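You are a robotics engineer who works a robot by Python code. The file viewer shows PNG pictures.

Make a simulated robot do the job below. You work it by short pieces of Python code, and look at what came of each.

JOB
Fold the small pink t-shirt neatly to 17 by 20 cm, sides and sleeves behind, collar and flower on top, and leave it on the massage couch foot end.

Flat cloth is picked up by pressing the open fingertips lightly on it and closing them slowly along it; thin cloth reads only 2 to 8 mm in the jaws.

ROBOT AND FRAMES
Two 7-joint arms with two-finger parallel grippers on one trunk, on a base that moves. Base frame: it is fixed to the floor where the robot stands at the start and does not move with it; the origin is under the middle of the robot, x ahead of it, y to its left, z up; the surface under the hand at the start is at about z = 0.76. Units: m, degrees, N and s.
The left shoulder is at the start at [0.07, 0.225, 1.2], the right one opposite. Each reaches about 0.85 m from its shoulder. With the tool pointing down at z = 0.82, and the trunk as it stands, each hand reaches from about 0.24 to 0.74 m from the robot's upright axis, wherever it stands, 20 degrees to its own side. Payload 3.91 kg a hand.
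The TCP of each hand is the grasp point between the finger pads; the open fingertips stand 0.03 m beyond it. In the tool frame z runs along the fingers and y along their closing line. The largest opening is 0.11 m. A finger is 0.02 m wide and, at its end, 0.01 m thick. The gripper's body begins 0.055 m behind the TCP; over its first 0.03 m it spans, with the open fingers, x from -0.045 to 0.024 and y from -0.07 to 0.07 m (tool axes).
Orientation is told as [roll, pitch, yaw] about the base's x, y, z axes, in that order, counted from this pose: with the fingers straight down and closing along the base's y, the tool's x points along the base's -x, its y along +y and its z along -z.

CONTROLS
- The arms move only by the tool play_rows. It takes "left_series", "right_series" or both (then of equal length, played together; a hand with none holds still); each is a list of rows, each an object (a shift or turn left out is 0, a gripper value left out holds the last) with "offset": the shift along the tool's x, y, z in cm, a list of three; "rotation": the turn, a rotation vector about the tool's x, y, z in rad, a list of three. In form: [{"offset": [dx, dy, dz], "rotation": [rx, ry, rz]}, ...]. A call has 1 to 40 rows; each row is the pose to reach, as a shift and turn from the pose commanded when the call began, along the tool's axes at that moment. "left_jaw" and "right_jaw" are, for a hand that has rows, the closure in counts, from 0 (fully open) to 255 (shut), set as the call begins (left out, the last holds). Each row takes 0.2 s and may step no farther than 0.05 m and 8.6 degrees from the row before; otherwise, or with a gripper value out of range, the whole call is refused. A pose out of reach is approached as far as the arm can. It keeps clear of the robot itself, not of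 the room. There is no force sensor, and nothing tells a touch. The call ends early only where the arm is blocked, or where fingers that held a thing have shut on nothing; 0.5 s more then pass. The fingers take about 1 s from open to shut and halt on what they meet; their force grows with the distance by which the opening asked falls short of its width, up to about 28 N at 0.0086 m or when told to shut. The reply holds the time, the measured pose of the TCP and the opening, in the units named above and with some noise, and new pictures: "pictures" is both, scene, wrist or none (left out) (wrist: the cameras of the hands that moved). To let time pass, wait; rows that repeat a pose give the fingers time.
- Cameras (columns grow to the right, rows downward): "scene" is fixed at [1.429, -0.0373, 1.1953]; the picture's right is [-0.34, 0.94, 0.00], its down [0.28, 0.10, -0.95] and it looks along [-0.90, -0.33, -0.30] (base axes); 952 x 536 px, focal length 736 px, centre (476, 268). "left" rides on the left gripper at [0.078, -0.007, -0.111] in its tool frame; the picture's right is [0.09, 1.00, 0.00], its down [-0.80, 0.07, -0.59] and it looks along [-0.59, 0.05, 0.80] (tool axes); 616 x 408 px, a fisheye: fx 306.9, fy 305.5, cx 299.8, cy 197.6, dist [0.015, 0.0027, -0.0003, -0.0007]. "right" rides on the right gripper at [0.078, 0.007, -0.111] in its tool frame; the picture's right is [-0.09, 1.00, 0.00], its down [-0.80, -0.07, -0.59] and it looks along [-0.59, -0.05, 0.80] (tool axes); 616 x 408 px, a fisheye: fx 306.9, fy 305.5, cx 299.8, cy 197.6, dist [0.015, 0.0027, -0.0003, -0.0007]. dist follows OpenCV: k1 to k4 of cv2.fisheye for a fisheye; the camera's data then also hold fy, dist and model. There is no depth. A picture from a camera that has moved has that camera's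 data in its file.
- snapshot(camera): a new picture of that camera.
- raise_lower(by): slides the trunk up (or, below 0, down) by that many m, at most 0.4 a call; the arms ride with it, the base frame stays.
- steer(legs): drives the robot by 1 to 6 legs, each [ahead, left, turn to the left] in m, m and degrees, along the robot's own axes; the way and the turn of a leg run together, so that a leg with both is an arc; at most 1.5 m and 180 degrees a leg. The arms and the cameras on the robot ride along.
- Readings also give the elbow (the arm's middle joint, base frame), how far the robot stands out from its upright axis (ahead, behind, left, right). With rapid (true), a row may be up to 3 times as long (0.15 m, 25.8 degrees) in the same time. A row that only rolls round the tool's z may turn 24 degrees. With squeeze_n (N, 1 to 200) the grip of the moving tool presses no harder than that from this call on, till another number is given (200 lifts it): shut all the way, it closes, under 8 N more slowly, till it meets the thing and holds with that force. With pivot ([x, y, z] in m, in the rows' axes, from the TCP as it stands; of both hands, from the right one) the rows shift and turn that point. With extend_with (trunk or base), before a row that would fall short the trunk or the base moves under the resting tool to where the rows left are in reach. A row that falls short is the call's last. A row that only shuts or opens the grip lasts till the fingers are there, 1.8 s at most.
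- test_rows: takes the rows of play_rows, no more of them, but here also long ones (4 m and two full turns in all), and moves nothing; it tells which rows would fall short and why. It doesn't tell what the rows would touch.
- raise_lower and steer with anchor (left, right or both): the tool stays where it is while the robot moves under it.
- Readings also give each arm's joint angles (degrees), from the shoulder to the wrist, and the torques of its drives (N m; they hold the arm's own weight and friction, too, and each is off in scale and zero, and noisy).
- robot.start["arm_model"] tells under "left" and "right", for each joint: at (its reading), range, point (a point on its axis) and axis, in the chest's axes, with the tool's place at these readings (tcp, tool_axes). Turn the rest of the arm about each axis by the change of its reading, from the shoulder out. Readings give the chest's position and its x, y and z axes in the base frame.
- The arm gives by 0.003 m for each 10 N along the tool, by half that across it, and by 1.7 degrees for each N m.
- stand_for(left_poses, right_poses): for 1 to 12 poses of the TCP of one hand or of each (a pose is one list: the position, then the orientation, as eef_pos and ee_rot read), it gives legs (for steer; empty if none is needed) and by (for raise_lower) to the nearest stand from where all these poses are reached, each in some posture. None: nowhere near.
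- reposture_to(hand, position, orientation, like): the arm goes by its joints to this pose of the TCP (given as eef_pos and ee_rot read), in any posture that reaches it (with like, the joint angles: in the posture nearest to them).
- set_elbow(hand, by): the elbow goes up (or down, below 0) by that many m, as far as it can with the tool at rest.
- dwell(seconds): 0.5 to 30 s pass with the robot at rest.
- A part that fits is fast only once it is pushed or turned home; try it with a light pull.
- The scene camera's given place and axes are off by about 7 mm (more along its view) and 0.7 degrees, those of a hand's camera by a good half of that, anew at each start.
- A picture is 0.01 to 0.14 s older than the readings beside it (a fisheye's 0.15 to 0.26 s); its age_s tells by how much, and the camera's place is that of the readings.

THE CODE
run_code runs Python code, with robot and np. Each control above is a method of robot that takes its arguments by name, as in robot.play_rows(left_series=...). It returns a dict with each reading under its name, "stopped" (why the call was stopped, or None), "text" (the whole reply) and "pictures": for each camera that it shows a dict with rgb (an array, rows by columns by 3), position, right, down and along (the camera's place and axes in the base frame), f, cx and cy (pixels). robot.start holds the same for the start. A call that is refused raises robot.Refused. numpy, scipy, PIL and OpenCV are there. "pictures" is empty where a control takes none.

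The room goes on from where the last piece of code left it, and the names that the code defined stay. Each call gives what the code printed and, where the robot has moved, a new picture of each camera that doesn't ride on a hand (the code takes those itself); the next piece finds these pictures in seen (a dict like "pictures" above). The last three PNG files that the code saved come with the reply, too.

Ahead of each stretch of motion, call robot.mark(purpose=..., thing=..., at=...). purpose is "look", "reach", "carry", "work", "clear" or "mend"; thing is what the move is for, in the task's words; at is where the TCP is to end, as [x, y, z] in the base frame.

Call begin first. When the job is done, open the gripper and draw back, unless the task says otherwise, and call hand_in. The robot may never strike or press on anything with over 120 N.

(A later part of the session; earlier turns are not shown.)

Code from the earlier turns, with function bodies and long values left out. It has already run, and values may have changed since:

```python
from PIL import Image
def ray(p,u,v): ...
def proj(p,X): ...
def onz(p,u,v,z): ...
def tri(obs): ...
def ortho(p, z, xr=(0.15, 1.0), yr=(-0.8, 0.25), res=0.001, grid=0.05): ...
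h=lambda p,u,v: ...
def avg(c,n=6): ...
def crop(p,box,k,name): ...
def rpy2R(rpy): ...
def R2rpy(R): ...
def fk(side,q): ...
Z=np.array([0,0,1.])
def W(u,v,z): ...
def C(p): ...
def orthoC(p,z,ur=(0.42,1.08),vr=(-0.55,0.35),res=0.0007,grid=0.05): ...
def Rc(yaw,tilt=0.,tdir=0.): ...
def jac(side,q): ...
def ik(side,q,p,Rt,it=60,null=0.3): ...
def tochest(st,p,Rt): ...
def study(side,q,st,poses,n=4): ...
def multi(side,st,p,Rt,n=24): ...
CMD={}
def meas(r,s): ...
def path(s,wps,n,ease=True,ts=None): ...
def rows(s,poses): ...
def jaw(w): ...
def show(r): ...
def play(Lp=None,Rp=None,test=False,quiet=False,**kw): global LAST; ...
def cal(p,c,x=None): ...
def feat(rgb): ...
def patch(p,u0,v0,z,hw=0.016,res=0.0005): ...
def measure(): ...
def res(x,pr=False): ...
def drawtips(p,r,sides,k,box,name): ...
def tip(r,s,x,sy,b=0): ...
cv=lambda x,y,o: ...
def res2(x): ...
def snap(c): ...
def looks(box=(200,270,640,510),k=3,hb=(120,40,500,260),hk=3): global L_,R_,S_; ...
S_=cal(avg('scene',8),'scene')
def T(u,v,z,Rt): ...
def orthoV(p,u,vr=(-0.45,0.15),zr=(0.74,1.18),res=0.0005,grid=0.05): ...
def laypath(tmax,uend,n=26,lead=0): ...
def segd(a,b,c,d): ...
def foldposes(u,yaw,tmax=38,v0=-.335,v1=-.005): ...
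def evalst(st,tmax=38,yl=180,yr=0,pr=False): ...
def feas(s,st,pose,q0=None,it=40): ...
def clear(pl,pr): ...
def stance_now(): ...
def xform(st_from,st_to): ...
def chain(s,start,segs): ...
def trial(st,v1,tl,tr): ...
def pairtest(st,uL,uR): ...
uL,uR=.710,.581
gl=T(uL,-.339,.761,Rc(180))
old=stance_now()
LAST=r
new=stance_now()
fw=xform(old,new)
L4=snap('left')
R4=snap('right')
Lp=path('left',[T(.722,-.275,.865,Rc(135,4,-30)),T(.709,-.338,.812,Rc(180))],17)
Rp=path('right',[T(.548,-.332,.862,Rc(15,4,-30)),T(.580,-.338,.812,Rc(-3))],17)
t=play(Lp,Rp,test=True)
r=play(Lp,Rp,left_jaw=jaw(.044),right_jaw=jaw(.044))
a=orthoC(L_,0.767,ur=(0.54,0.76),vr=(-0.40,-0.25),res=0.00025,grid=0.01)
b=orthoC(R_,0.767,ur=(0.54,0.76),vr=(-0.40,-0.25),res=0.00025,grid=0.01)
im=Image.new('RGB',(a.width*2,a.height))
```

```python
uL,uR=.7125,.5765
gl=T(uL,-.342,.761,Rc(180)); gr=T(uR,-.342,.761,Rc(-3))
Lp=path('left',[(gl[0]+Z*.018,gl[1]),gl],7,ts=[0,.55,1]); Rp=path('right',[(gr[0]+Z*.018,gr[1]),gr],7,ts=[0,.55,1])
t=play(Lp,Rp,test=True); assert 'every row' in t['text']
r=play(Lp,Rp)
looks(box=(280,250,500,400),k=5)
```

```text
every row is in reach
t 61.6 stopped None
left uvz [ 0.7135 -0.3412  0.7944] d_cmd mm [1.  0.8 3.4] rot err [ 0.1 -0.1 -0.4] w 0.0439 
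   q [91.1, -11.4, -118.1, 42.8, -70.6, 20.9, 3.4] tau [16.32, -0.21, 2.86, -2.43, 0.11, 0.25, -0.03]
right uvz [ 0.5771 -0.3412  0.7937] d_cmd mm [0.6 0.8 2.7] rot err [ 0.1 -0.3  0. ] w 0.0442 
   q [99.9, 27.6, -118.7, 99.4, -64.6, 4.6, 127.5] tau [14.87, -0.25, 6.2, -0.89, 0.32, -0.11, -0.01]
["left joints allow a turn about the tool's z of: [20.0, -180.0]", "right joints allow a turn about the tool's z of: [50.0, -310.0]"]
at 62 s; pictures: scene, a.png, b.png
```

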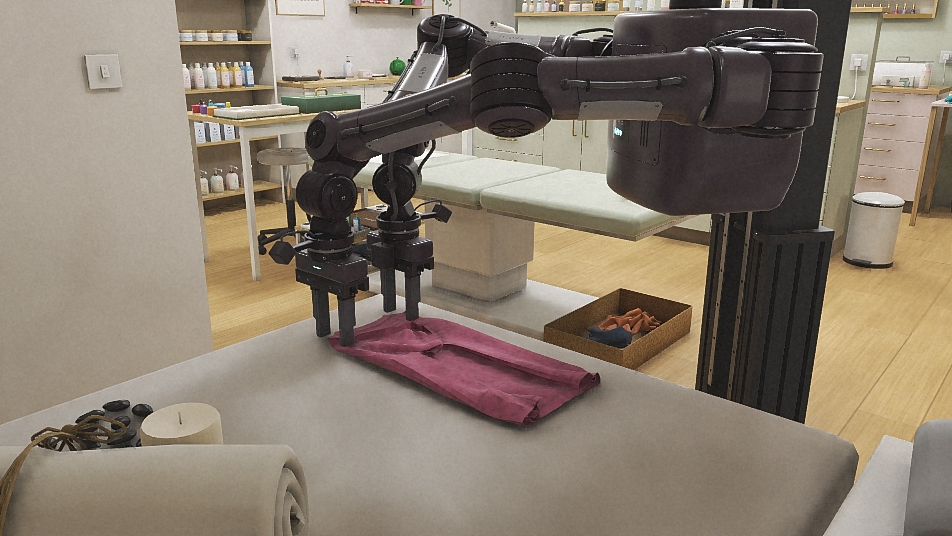

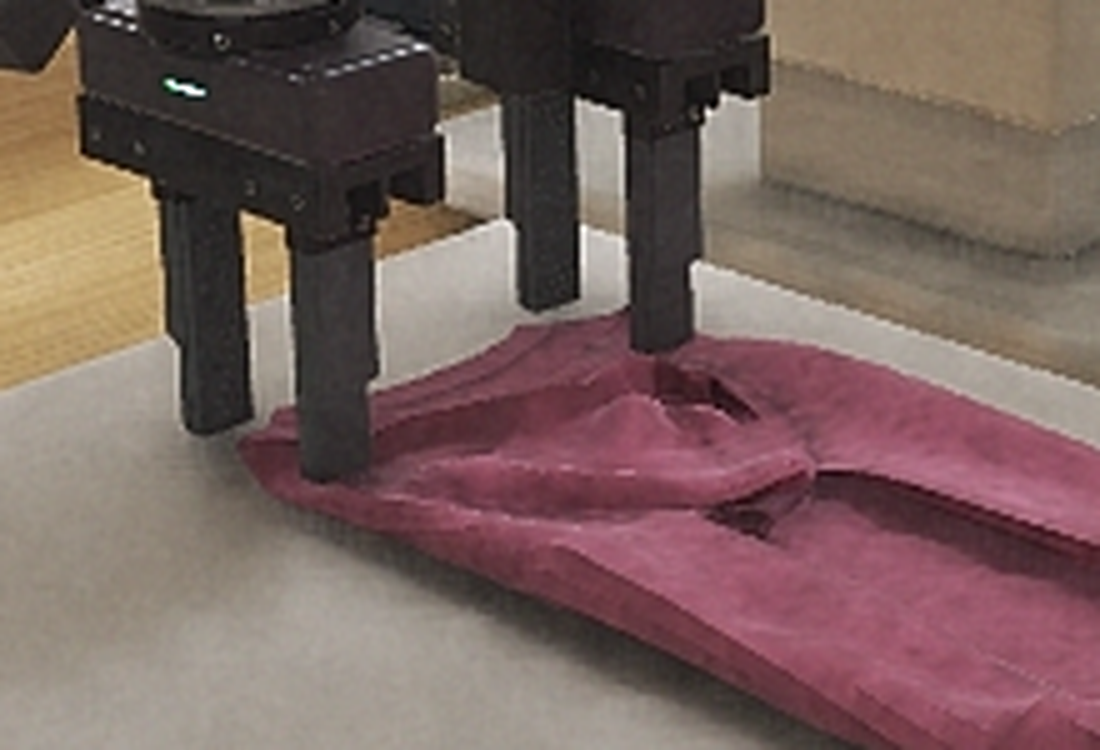

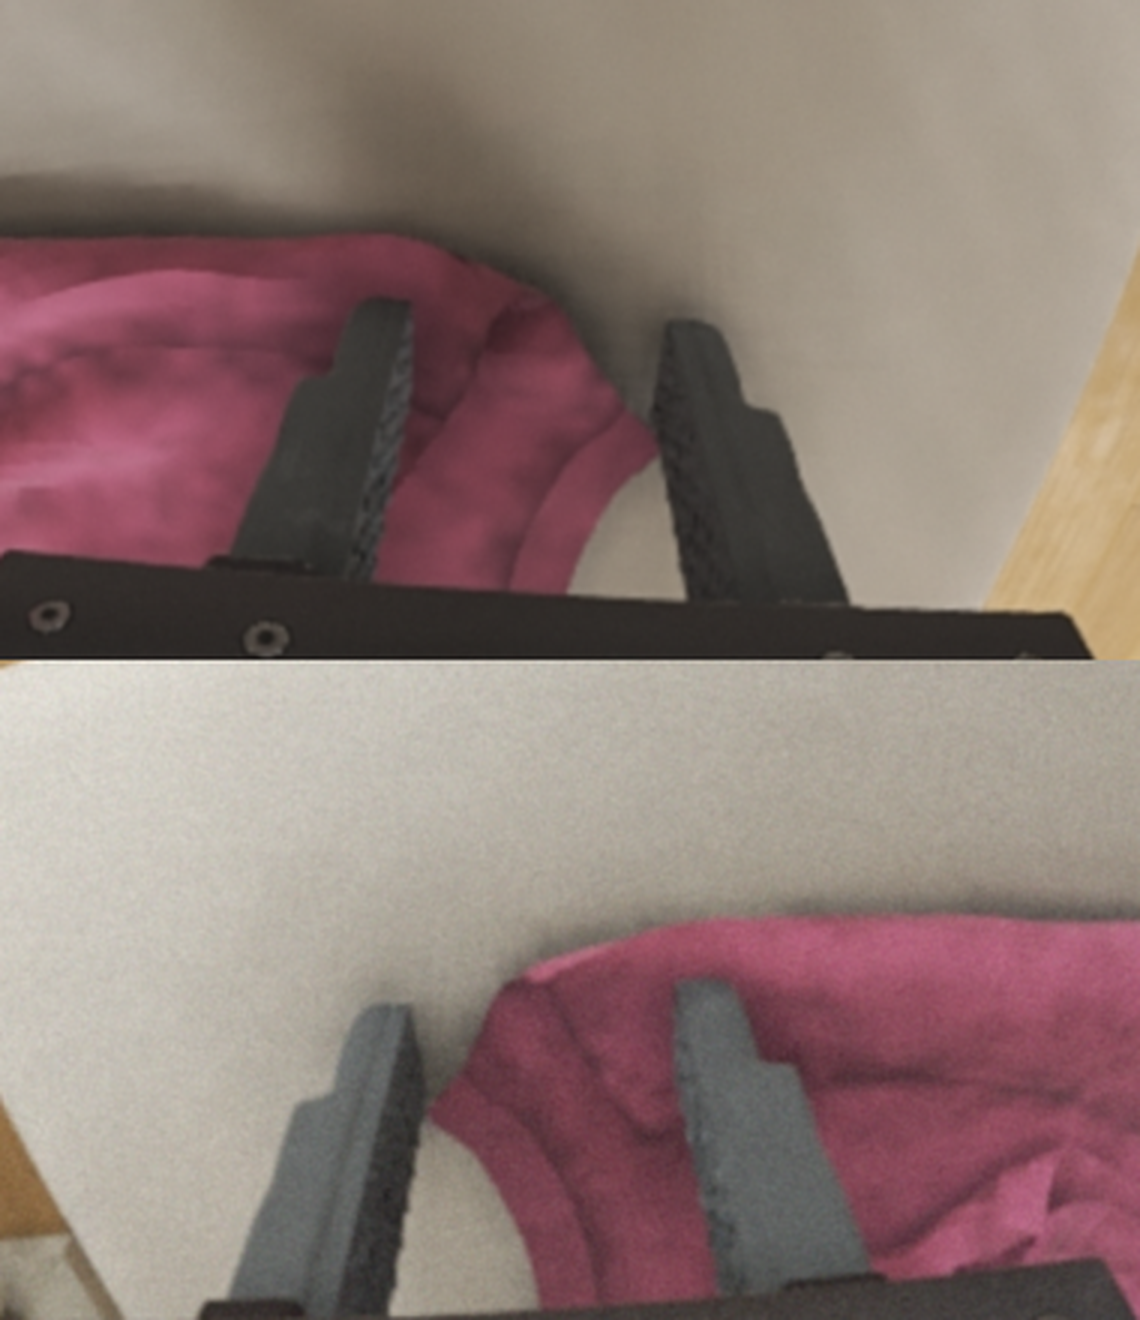

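```python
robot.mark(purpose='work',thing='collar end of the t-shirt',at=[float(x) for x in gl[0]])
r=play([CMD['left']],[CMD['right']],left_jaw=255,right_jaw=255,squeeze_n=7.5)
looks(box=(280,250,500,400),k=5)
orthoC(S_,0.768,ur=(0.45,0.9),vr=(-0.45,0.15),res=0.0005).save('c.png')
```

```text
t 65.3 stopped None
left uvz [ 0.7135 -0.3407  0.7942] d_cmd mm [1.  1.3 3.2] rot err [ 0.3 -0.1  0.2] w 0.0048 
   q [91.2, -11.7, -118.0, 42.2, -71.3, 21.2, 3.5] tau [17.22, 0.07, 3.39, -2.2, 0.58, -0.09, 0.03]
right uvz [ 0.5783 -0.3404  0.794 ] d_cmd mm [1.8 1.6 3. ] rot err [-0.1 -0.2 -0. ] w 0.0044 
   q [101.3, 27.0, -119.9, 99.6, -63.9, 5.6, 128.2] tau [14.67, 0.38, 5.55, -1.12, -0.31, -0.27, -0.01]
["left joints allow a turn about the tool's z of: [20.0, -180.0]", "right joints allow a turn about the tool's z of: [50.0, -310.0]"]
at 65 s; pictures: scene, a.png, b.png, c.png
```

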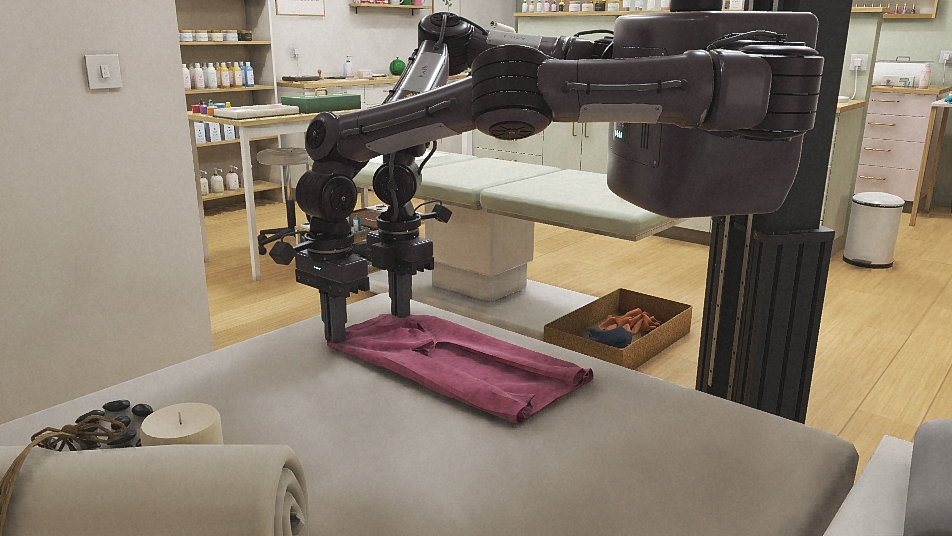

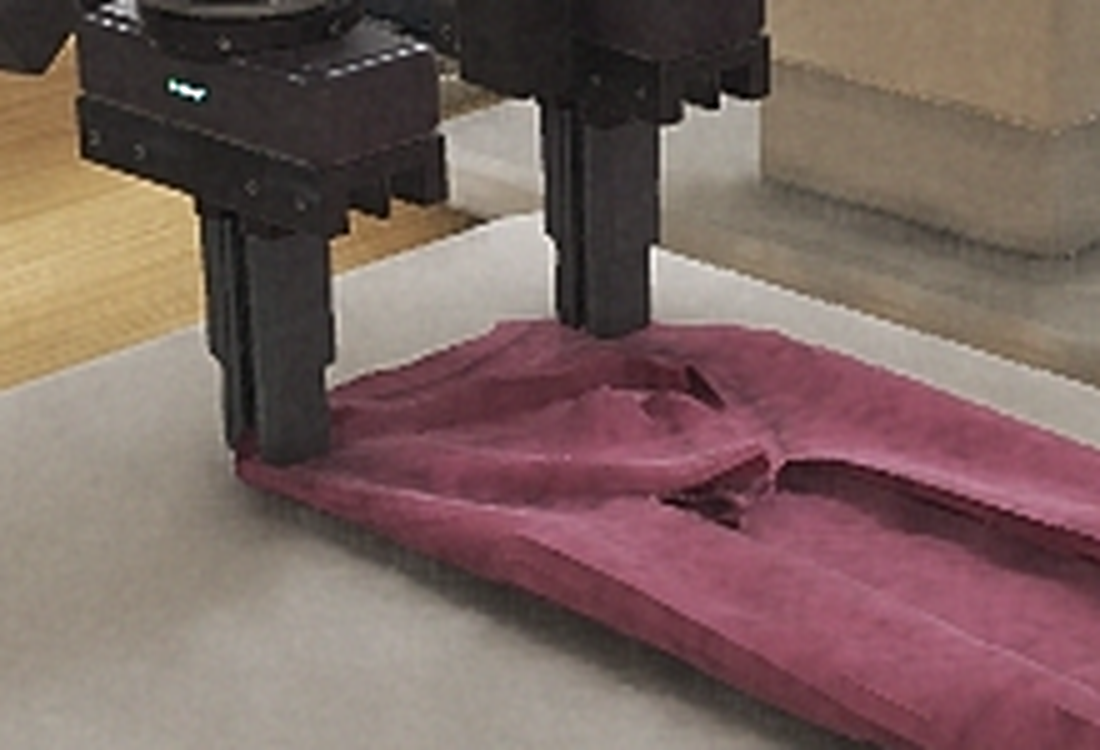

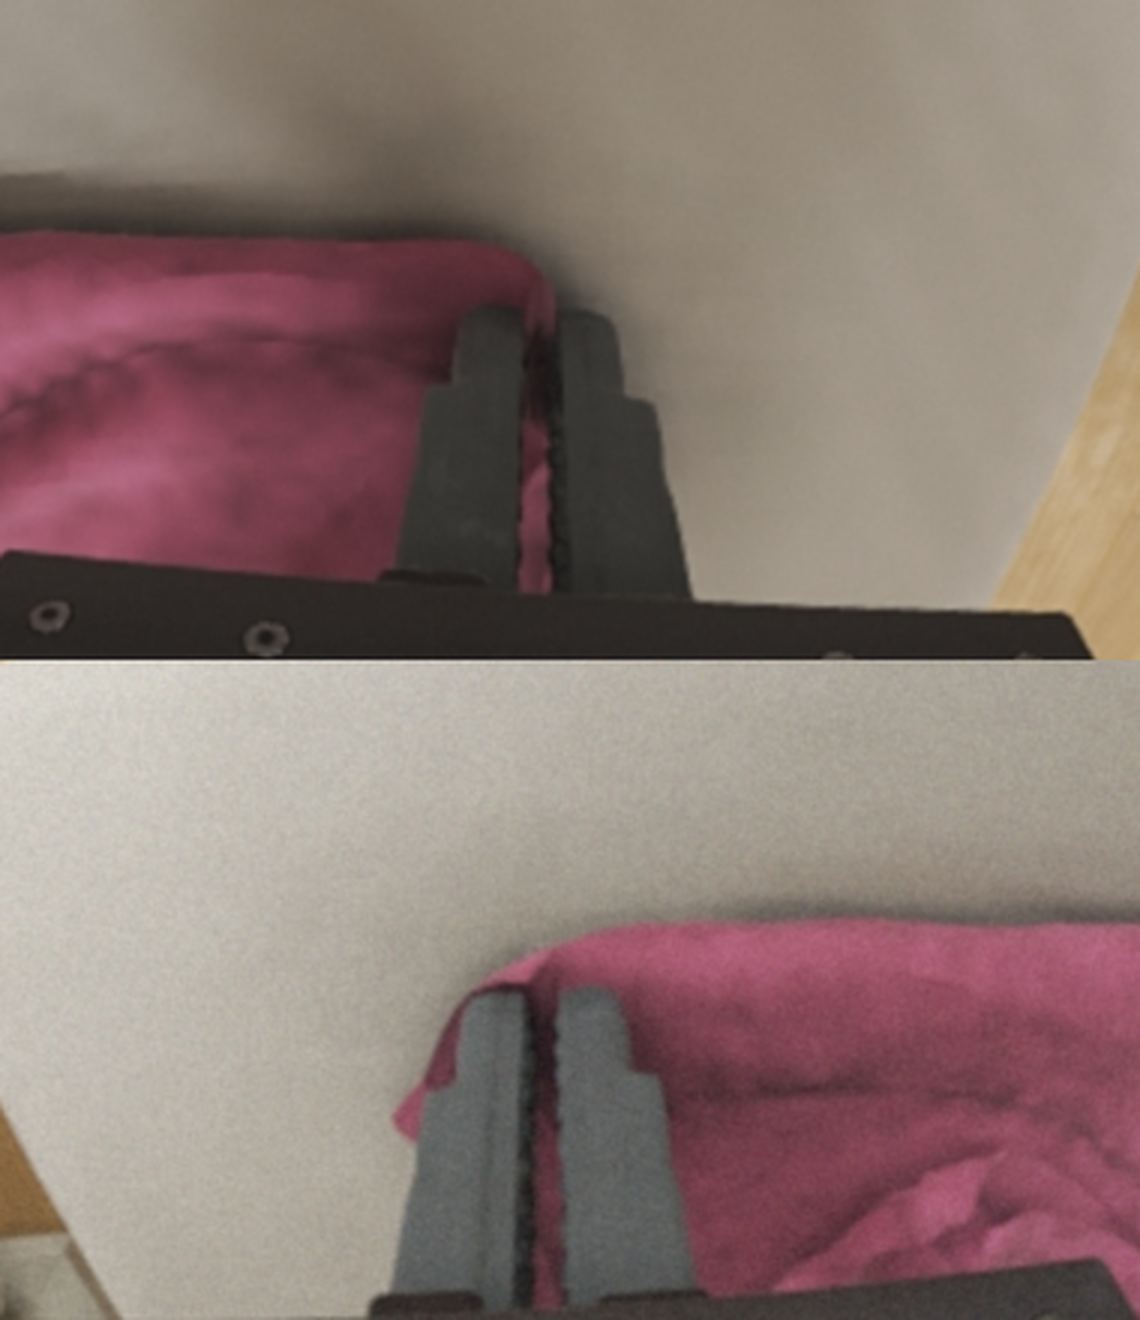

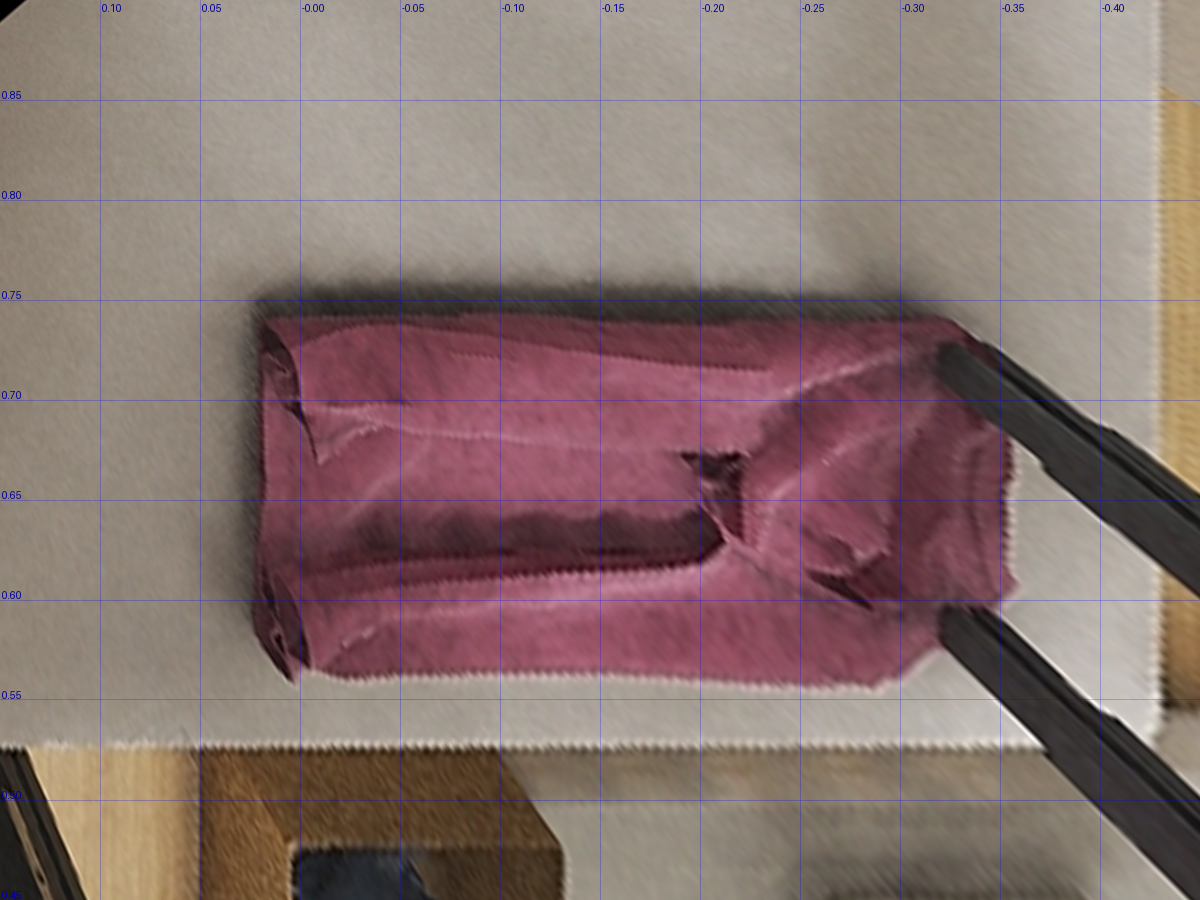

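```python
Lp=path('left',[T(uL,-.339,.805,Rc(180,2,-90))],6); Rp=path('right',[T(uR,-.339,.805,Rc(-2,2,-90))],6)
t=play(Lp,Rp,test=True); assert 'every row' in t['text']
robot.mark(purpose='work',thing='collar end of the t-shirt',at=[float(x) for x in W(uL,-.14,.82)])
r=play(Lp,Rp)
looks(box=(280,230,500,400),k=5)
```

```text
every row is in reach
t 67.1 stopped None
left uvz [ 0.7138 -0.3372  0.835 ] d_cmd mm [1.3 0.8 0. ] rot err [ 0.  -0.2  0.1] w 0.0041 
   q [96.2, -5.4, -112.6, 52.8, -72.8, 18.2, 6.5] tau [19.79, 0.37, 4.5, -3.09, -0.01, 0.07, 0.04]
right uvz [ 0.5775 -0.3377  0.8356] d_cmd mm [1.  0.2 0.6] rot err [-0.2  0.  -0.1] w 0.002 
   q [105.8, 27.3, -116.9, 103.2, -69.3, 7.3, 130.2] tau [16.41, -0.13, 7.28, -1.6, -0.1, -0.02, 0.02]
["left joints allow a turn about the tool's z of: [40.0, -170.0]", "right joints allow a turn about the tool's z of: [40.0, -310.0]"]
at 67 s; pictures: scene, a.png, b.png
```

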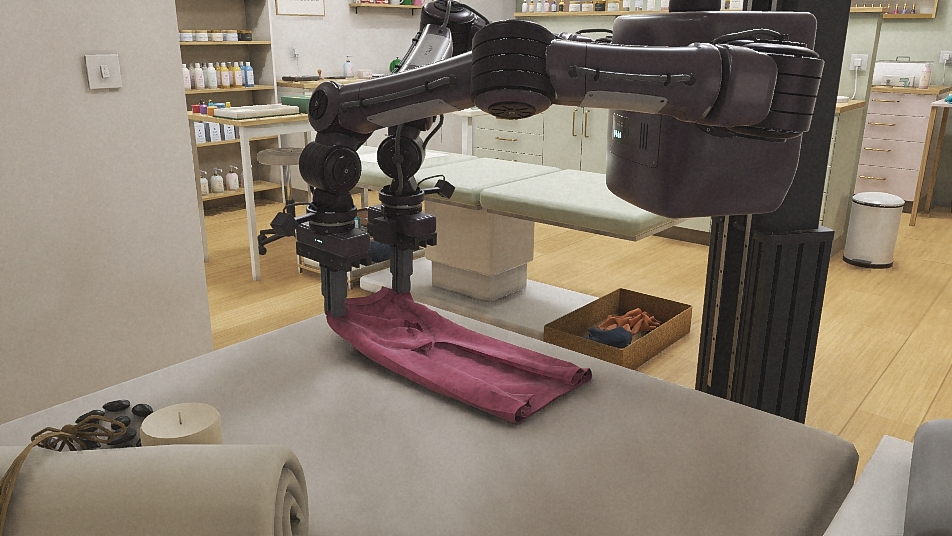

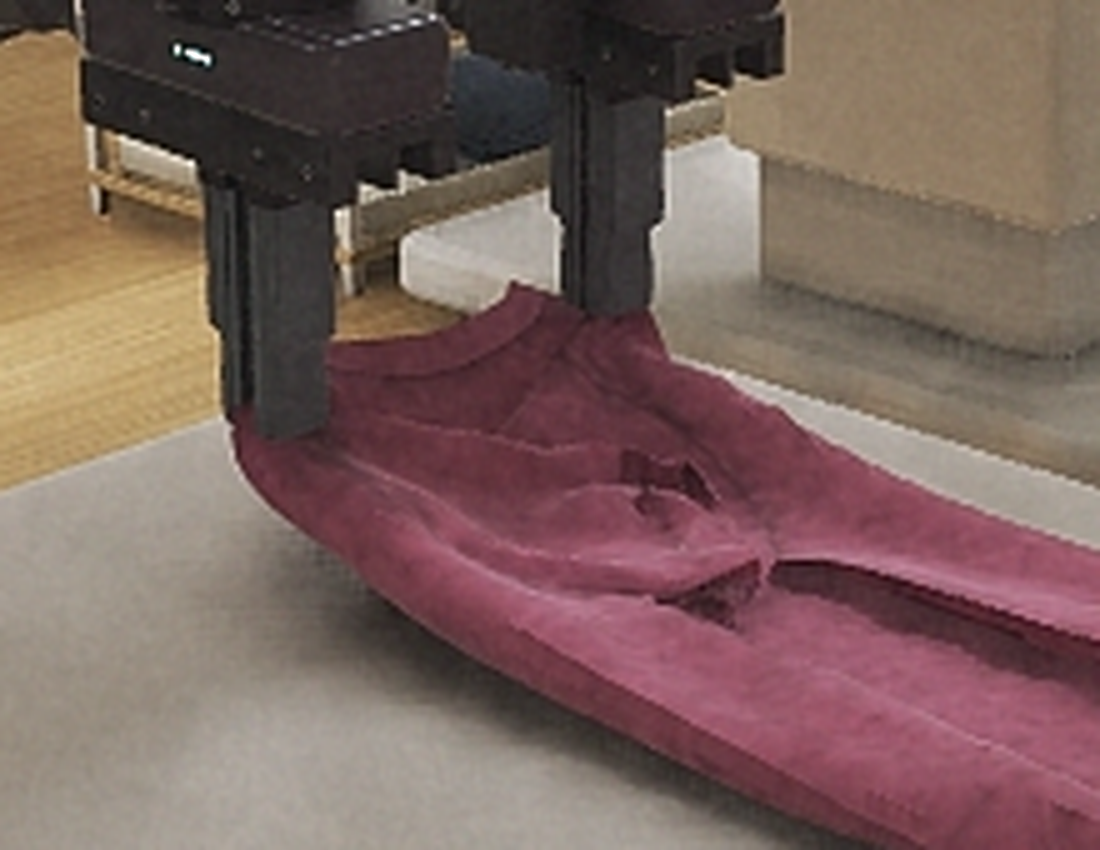

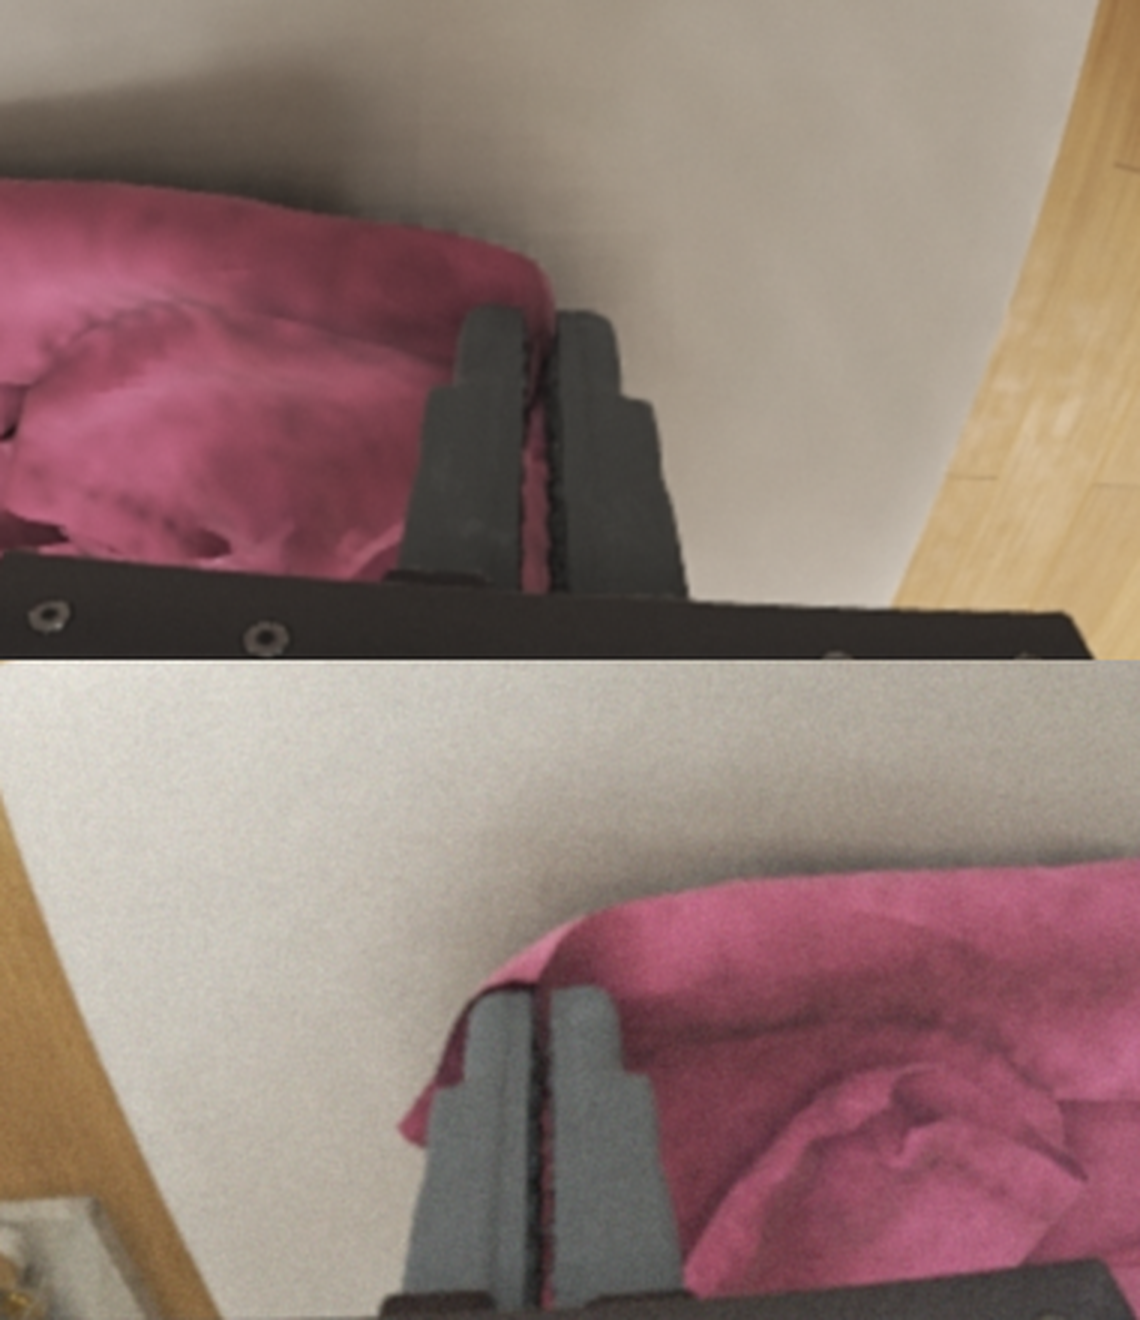

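```python
Lp=path('left',[T(uL,-.338,.88,Rc(180,5,-90)),T(uL,-.328,.965,Rc(180,10,-90))],14); Rp=path('right',[T(uR,-.338,.88,Rc(0,5,-90)),T(uR,-.328,.965,Rc(2,10,-88))],14)
t=play(Lp,Rp,test=True); assert 'every row' in t['text']
r=play(Lp,Rp)
looks(box=(250,150,600,420),k=4,hb=(60,0,560,260),hk=2)
orthoC(S_,0.765,ur=(0.45,0.9),vr=(-0.45,0.15),res=0.0005).save('c.png')
```

```text
every row is in reach
t 70.4 stopped None
left uvz [ 0.7134 -0.321   0.9945] d_cmd mm [ 0.9  1.8 -0. ] rot err [ 0.2  0.  -0. ] w 0.0041 
   q [117.6, 6.1, -111.4, 72.8, -70.1, 29.1, 15.8] tau [19.3, 2.39, 6.17, -4.53, 0.3, 0.09, -0.06]
right uvz [ 0.5779 -0.3215  0.9947] d_cmd mm [1.6 1.3 0.2] rot err [-0.1  0.1  0. ] w 0.002 
   q [135.3, 19.3, -121.0, 109.1, -71.5, 28.3, 133.9] tau [14.15, 1.5, 5.95, -4.96, -0.34, -0.02, 0.04]
["left joints allow a turn about the tool's z of: [220.0, -160.0]", "right joints allow a turn about the tool's z of: [40.0, -320.0]"]
at 71 s; pictures: scene, a.png, b.png, c.png
```

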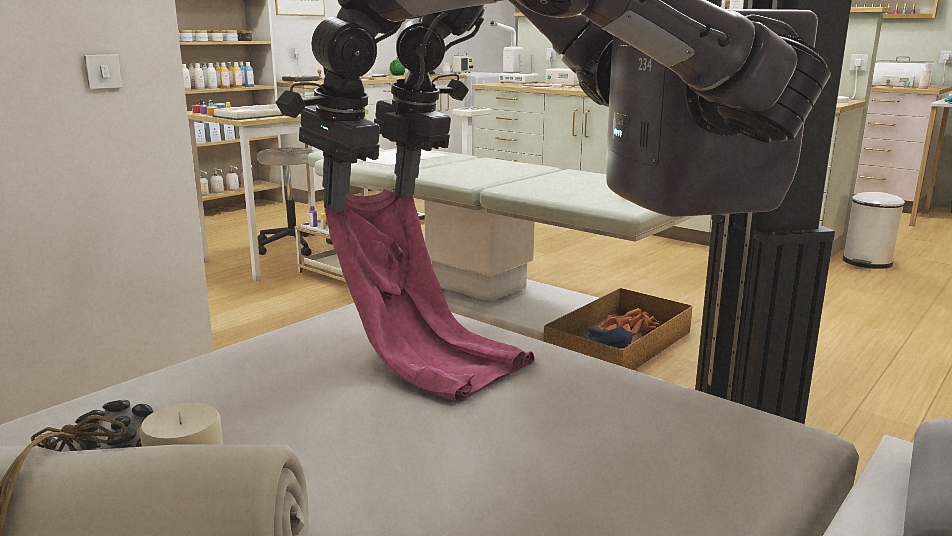

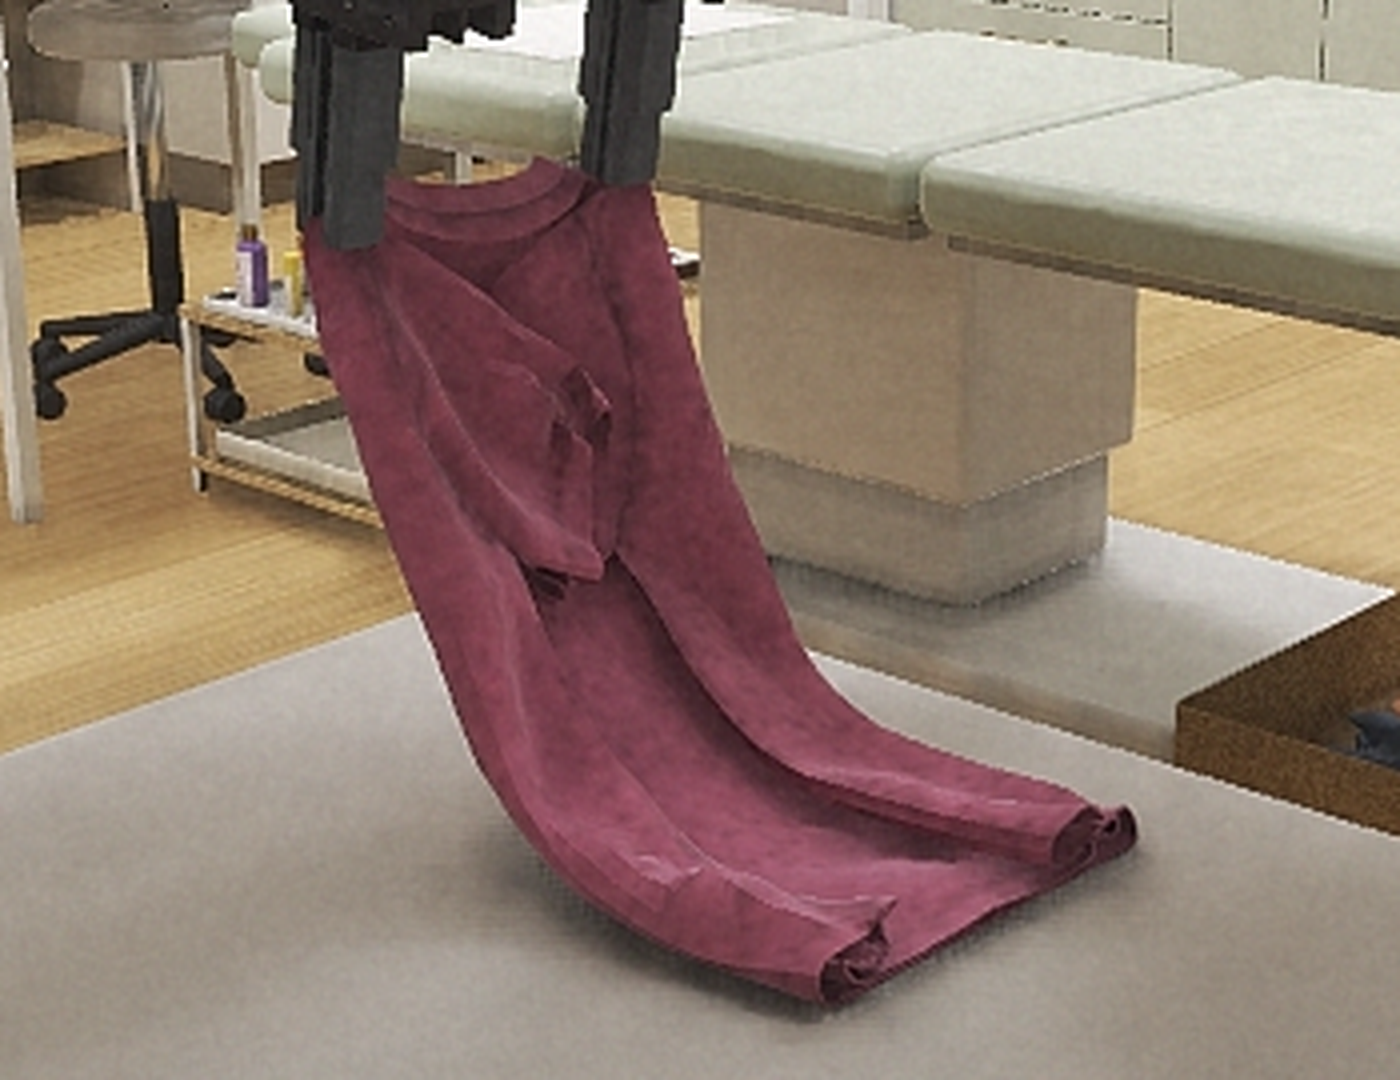

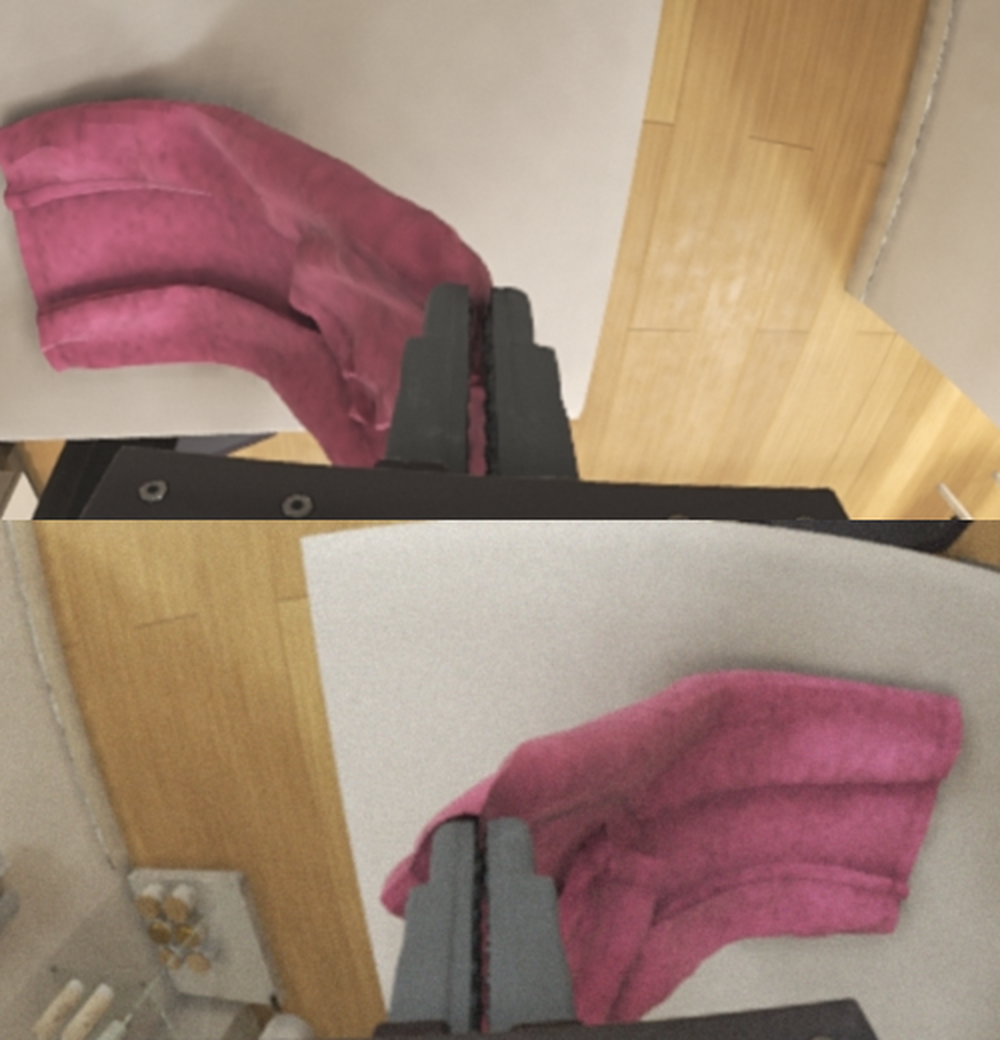

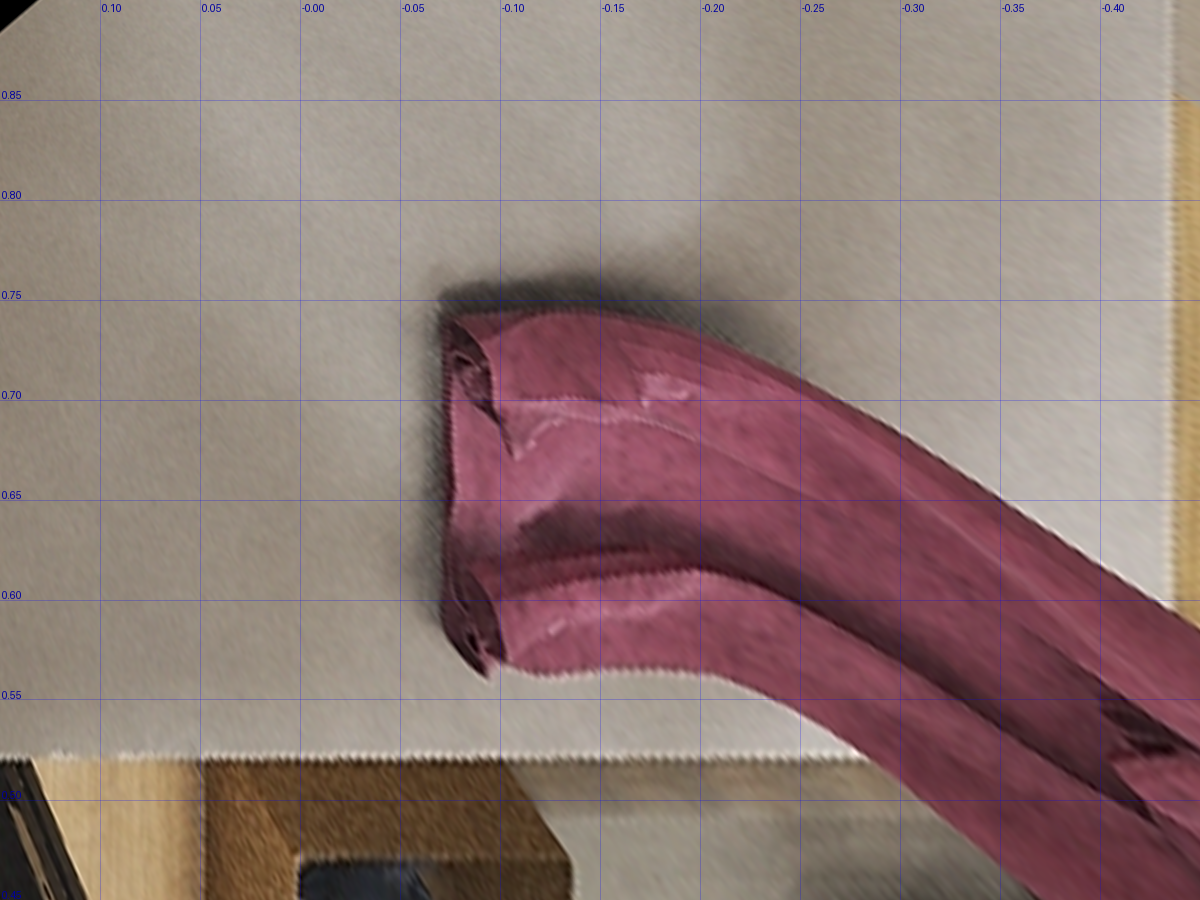

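```python
pf=[(-.25,.953,.002),(-.172,.912,.004),(-.122,.853,.006),(-.104,.818,.007)]
tl=[15,21,27,30]; tr=[12,13,13,12]
Lp=path('left',[T(uL+du,v,z,Rc(180,a,-90)) for (v,z,du),a in zip(pf,tl)],16)
Rp=path('right',[T(uR+du,v,z,Rc(y,a,-90+y)) for (v,z,du),a,y in zip(pf,tr,[4,6,8,8])],16)
t=play(Lp,Rp,test=True); assert 'every row' in t['text']
robot.mark(purpose='work',thing='collar end of the t-shirt',at=[float(x) for x in Lp[-1][0]])
r=play(Lp,Rp)
looks(box=(320,240,600,420),k=5,hb=(0,0,616,260),hk=2)
orthoC(S_,0.765,ur=(0.45,0.9),vr=(-0.40,0.05),res=0.0004,grid=.025).save('c.png')
```

```text
every row is in reach
t 75.3 stopped None
left uvz [ 0.7202 -0.088   0.8434] d_cmd mm [ 0.7  1.  -0.6] rot err [-0.2  0.1 -0. ] w 0.0037 
   q [105.5, 68.7, -122.8, 126.4, -41.5, -6.2, -2.0] tau [11.39, -1.34, 6.79, 1.04, 1.06, 0.05, -0.01]
right uvz [ 0.5837 -0.0963  0.8469] d_cmd mm [ 1.1  1.5 -0.4] rot err [-0.1  0.1  0. ] w 0.002 
   q [114.8, -16.4, -112.8, 103.1, -67.7, 13.2, 162.5] tau [12.33, 5.39, 5.93, -2.24, -0.49, -0.01, -0.03]
["left joints allow a turn about the tool's z of: [170.0, -170.0]", "right joints allow a turn about the tool's z of: [10.0, -30.0]"]
at 75 s; pictures: scene, a.png, b.png, c.png
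```

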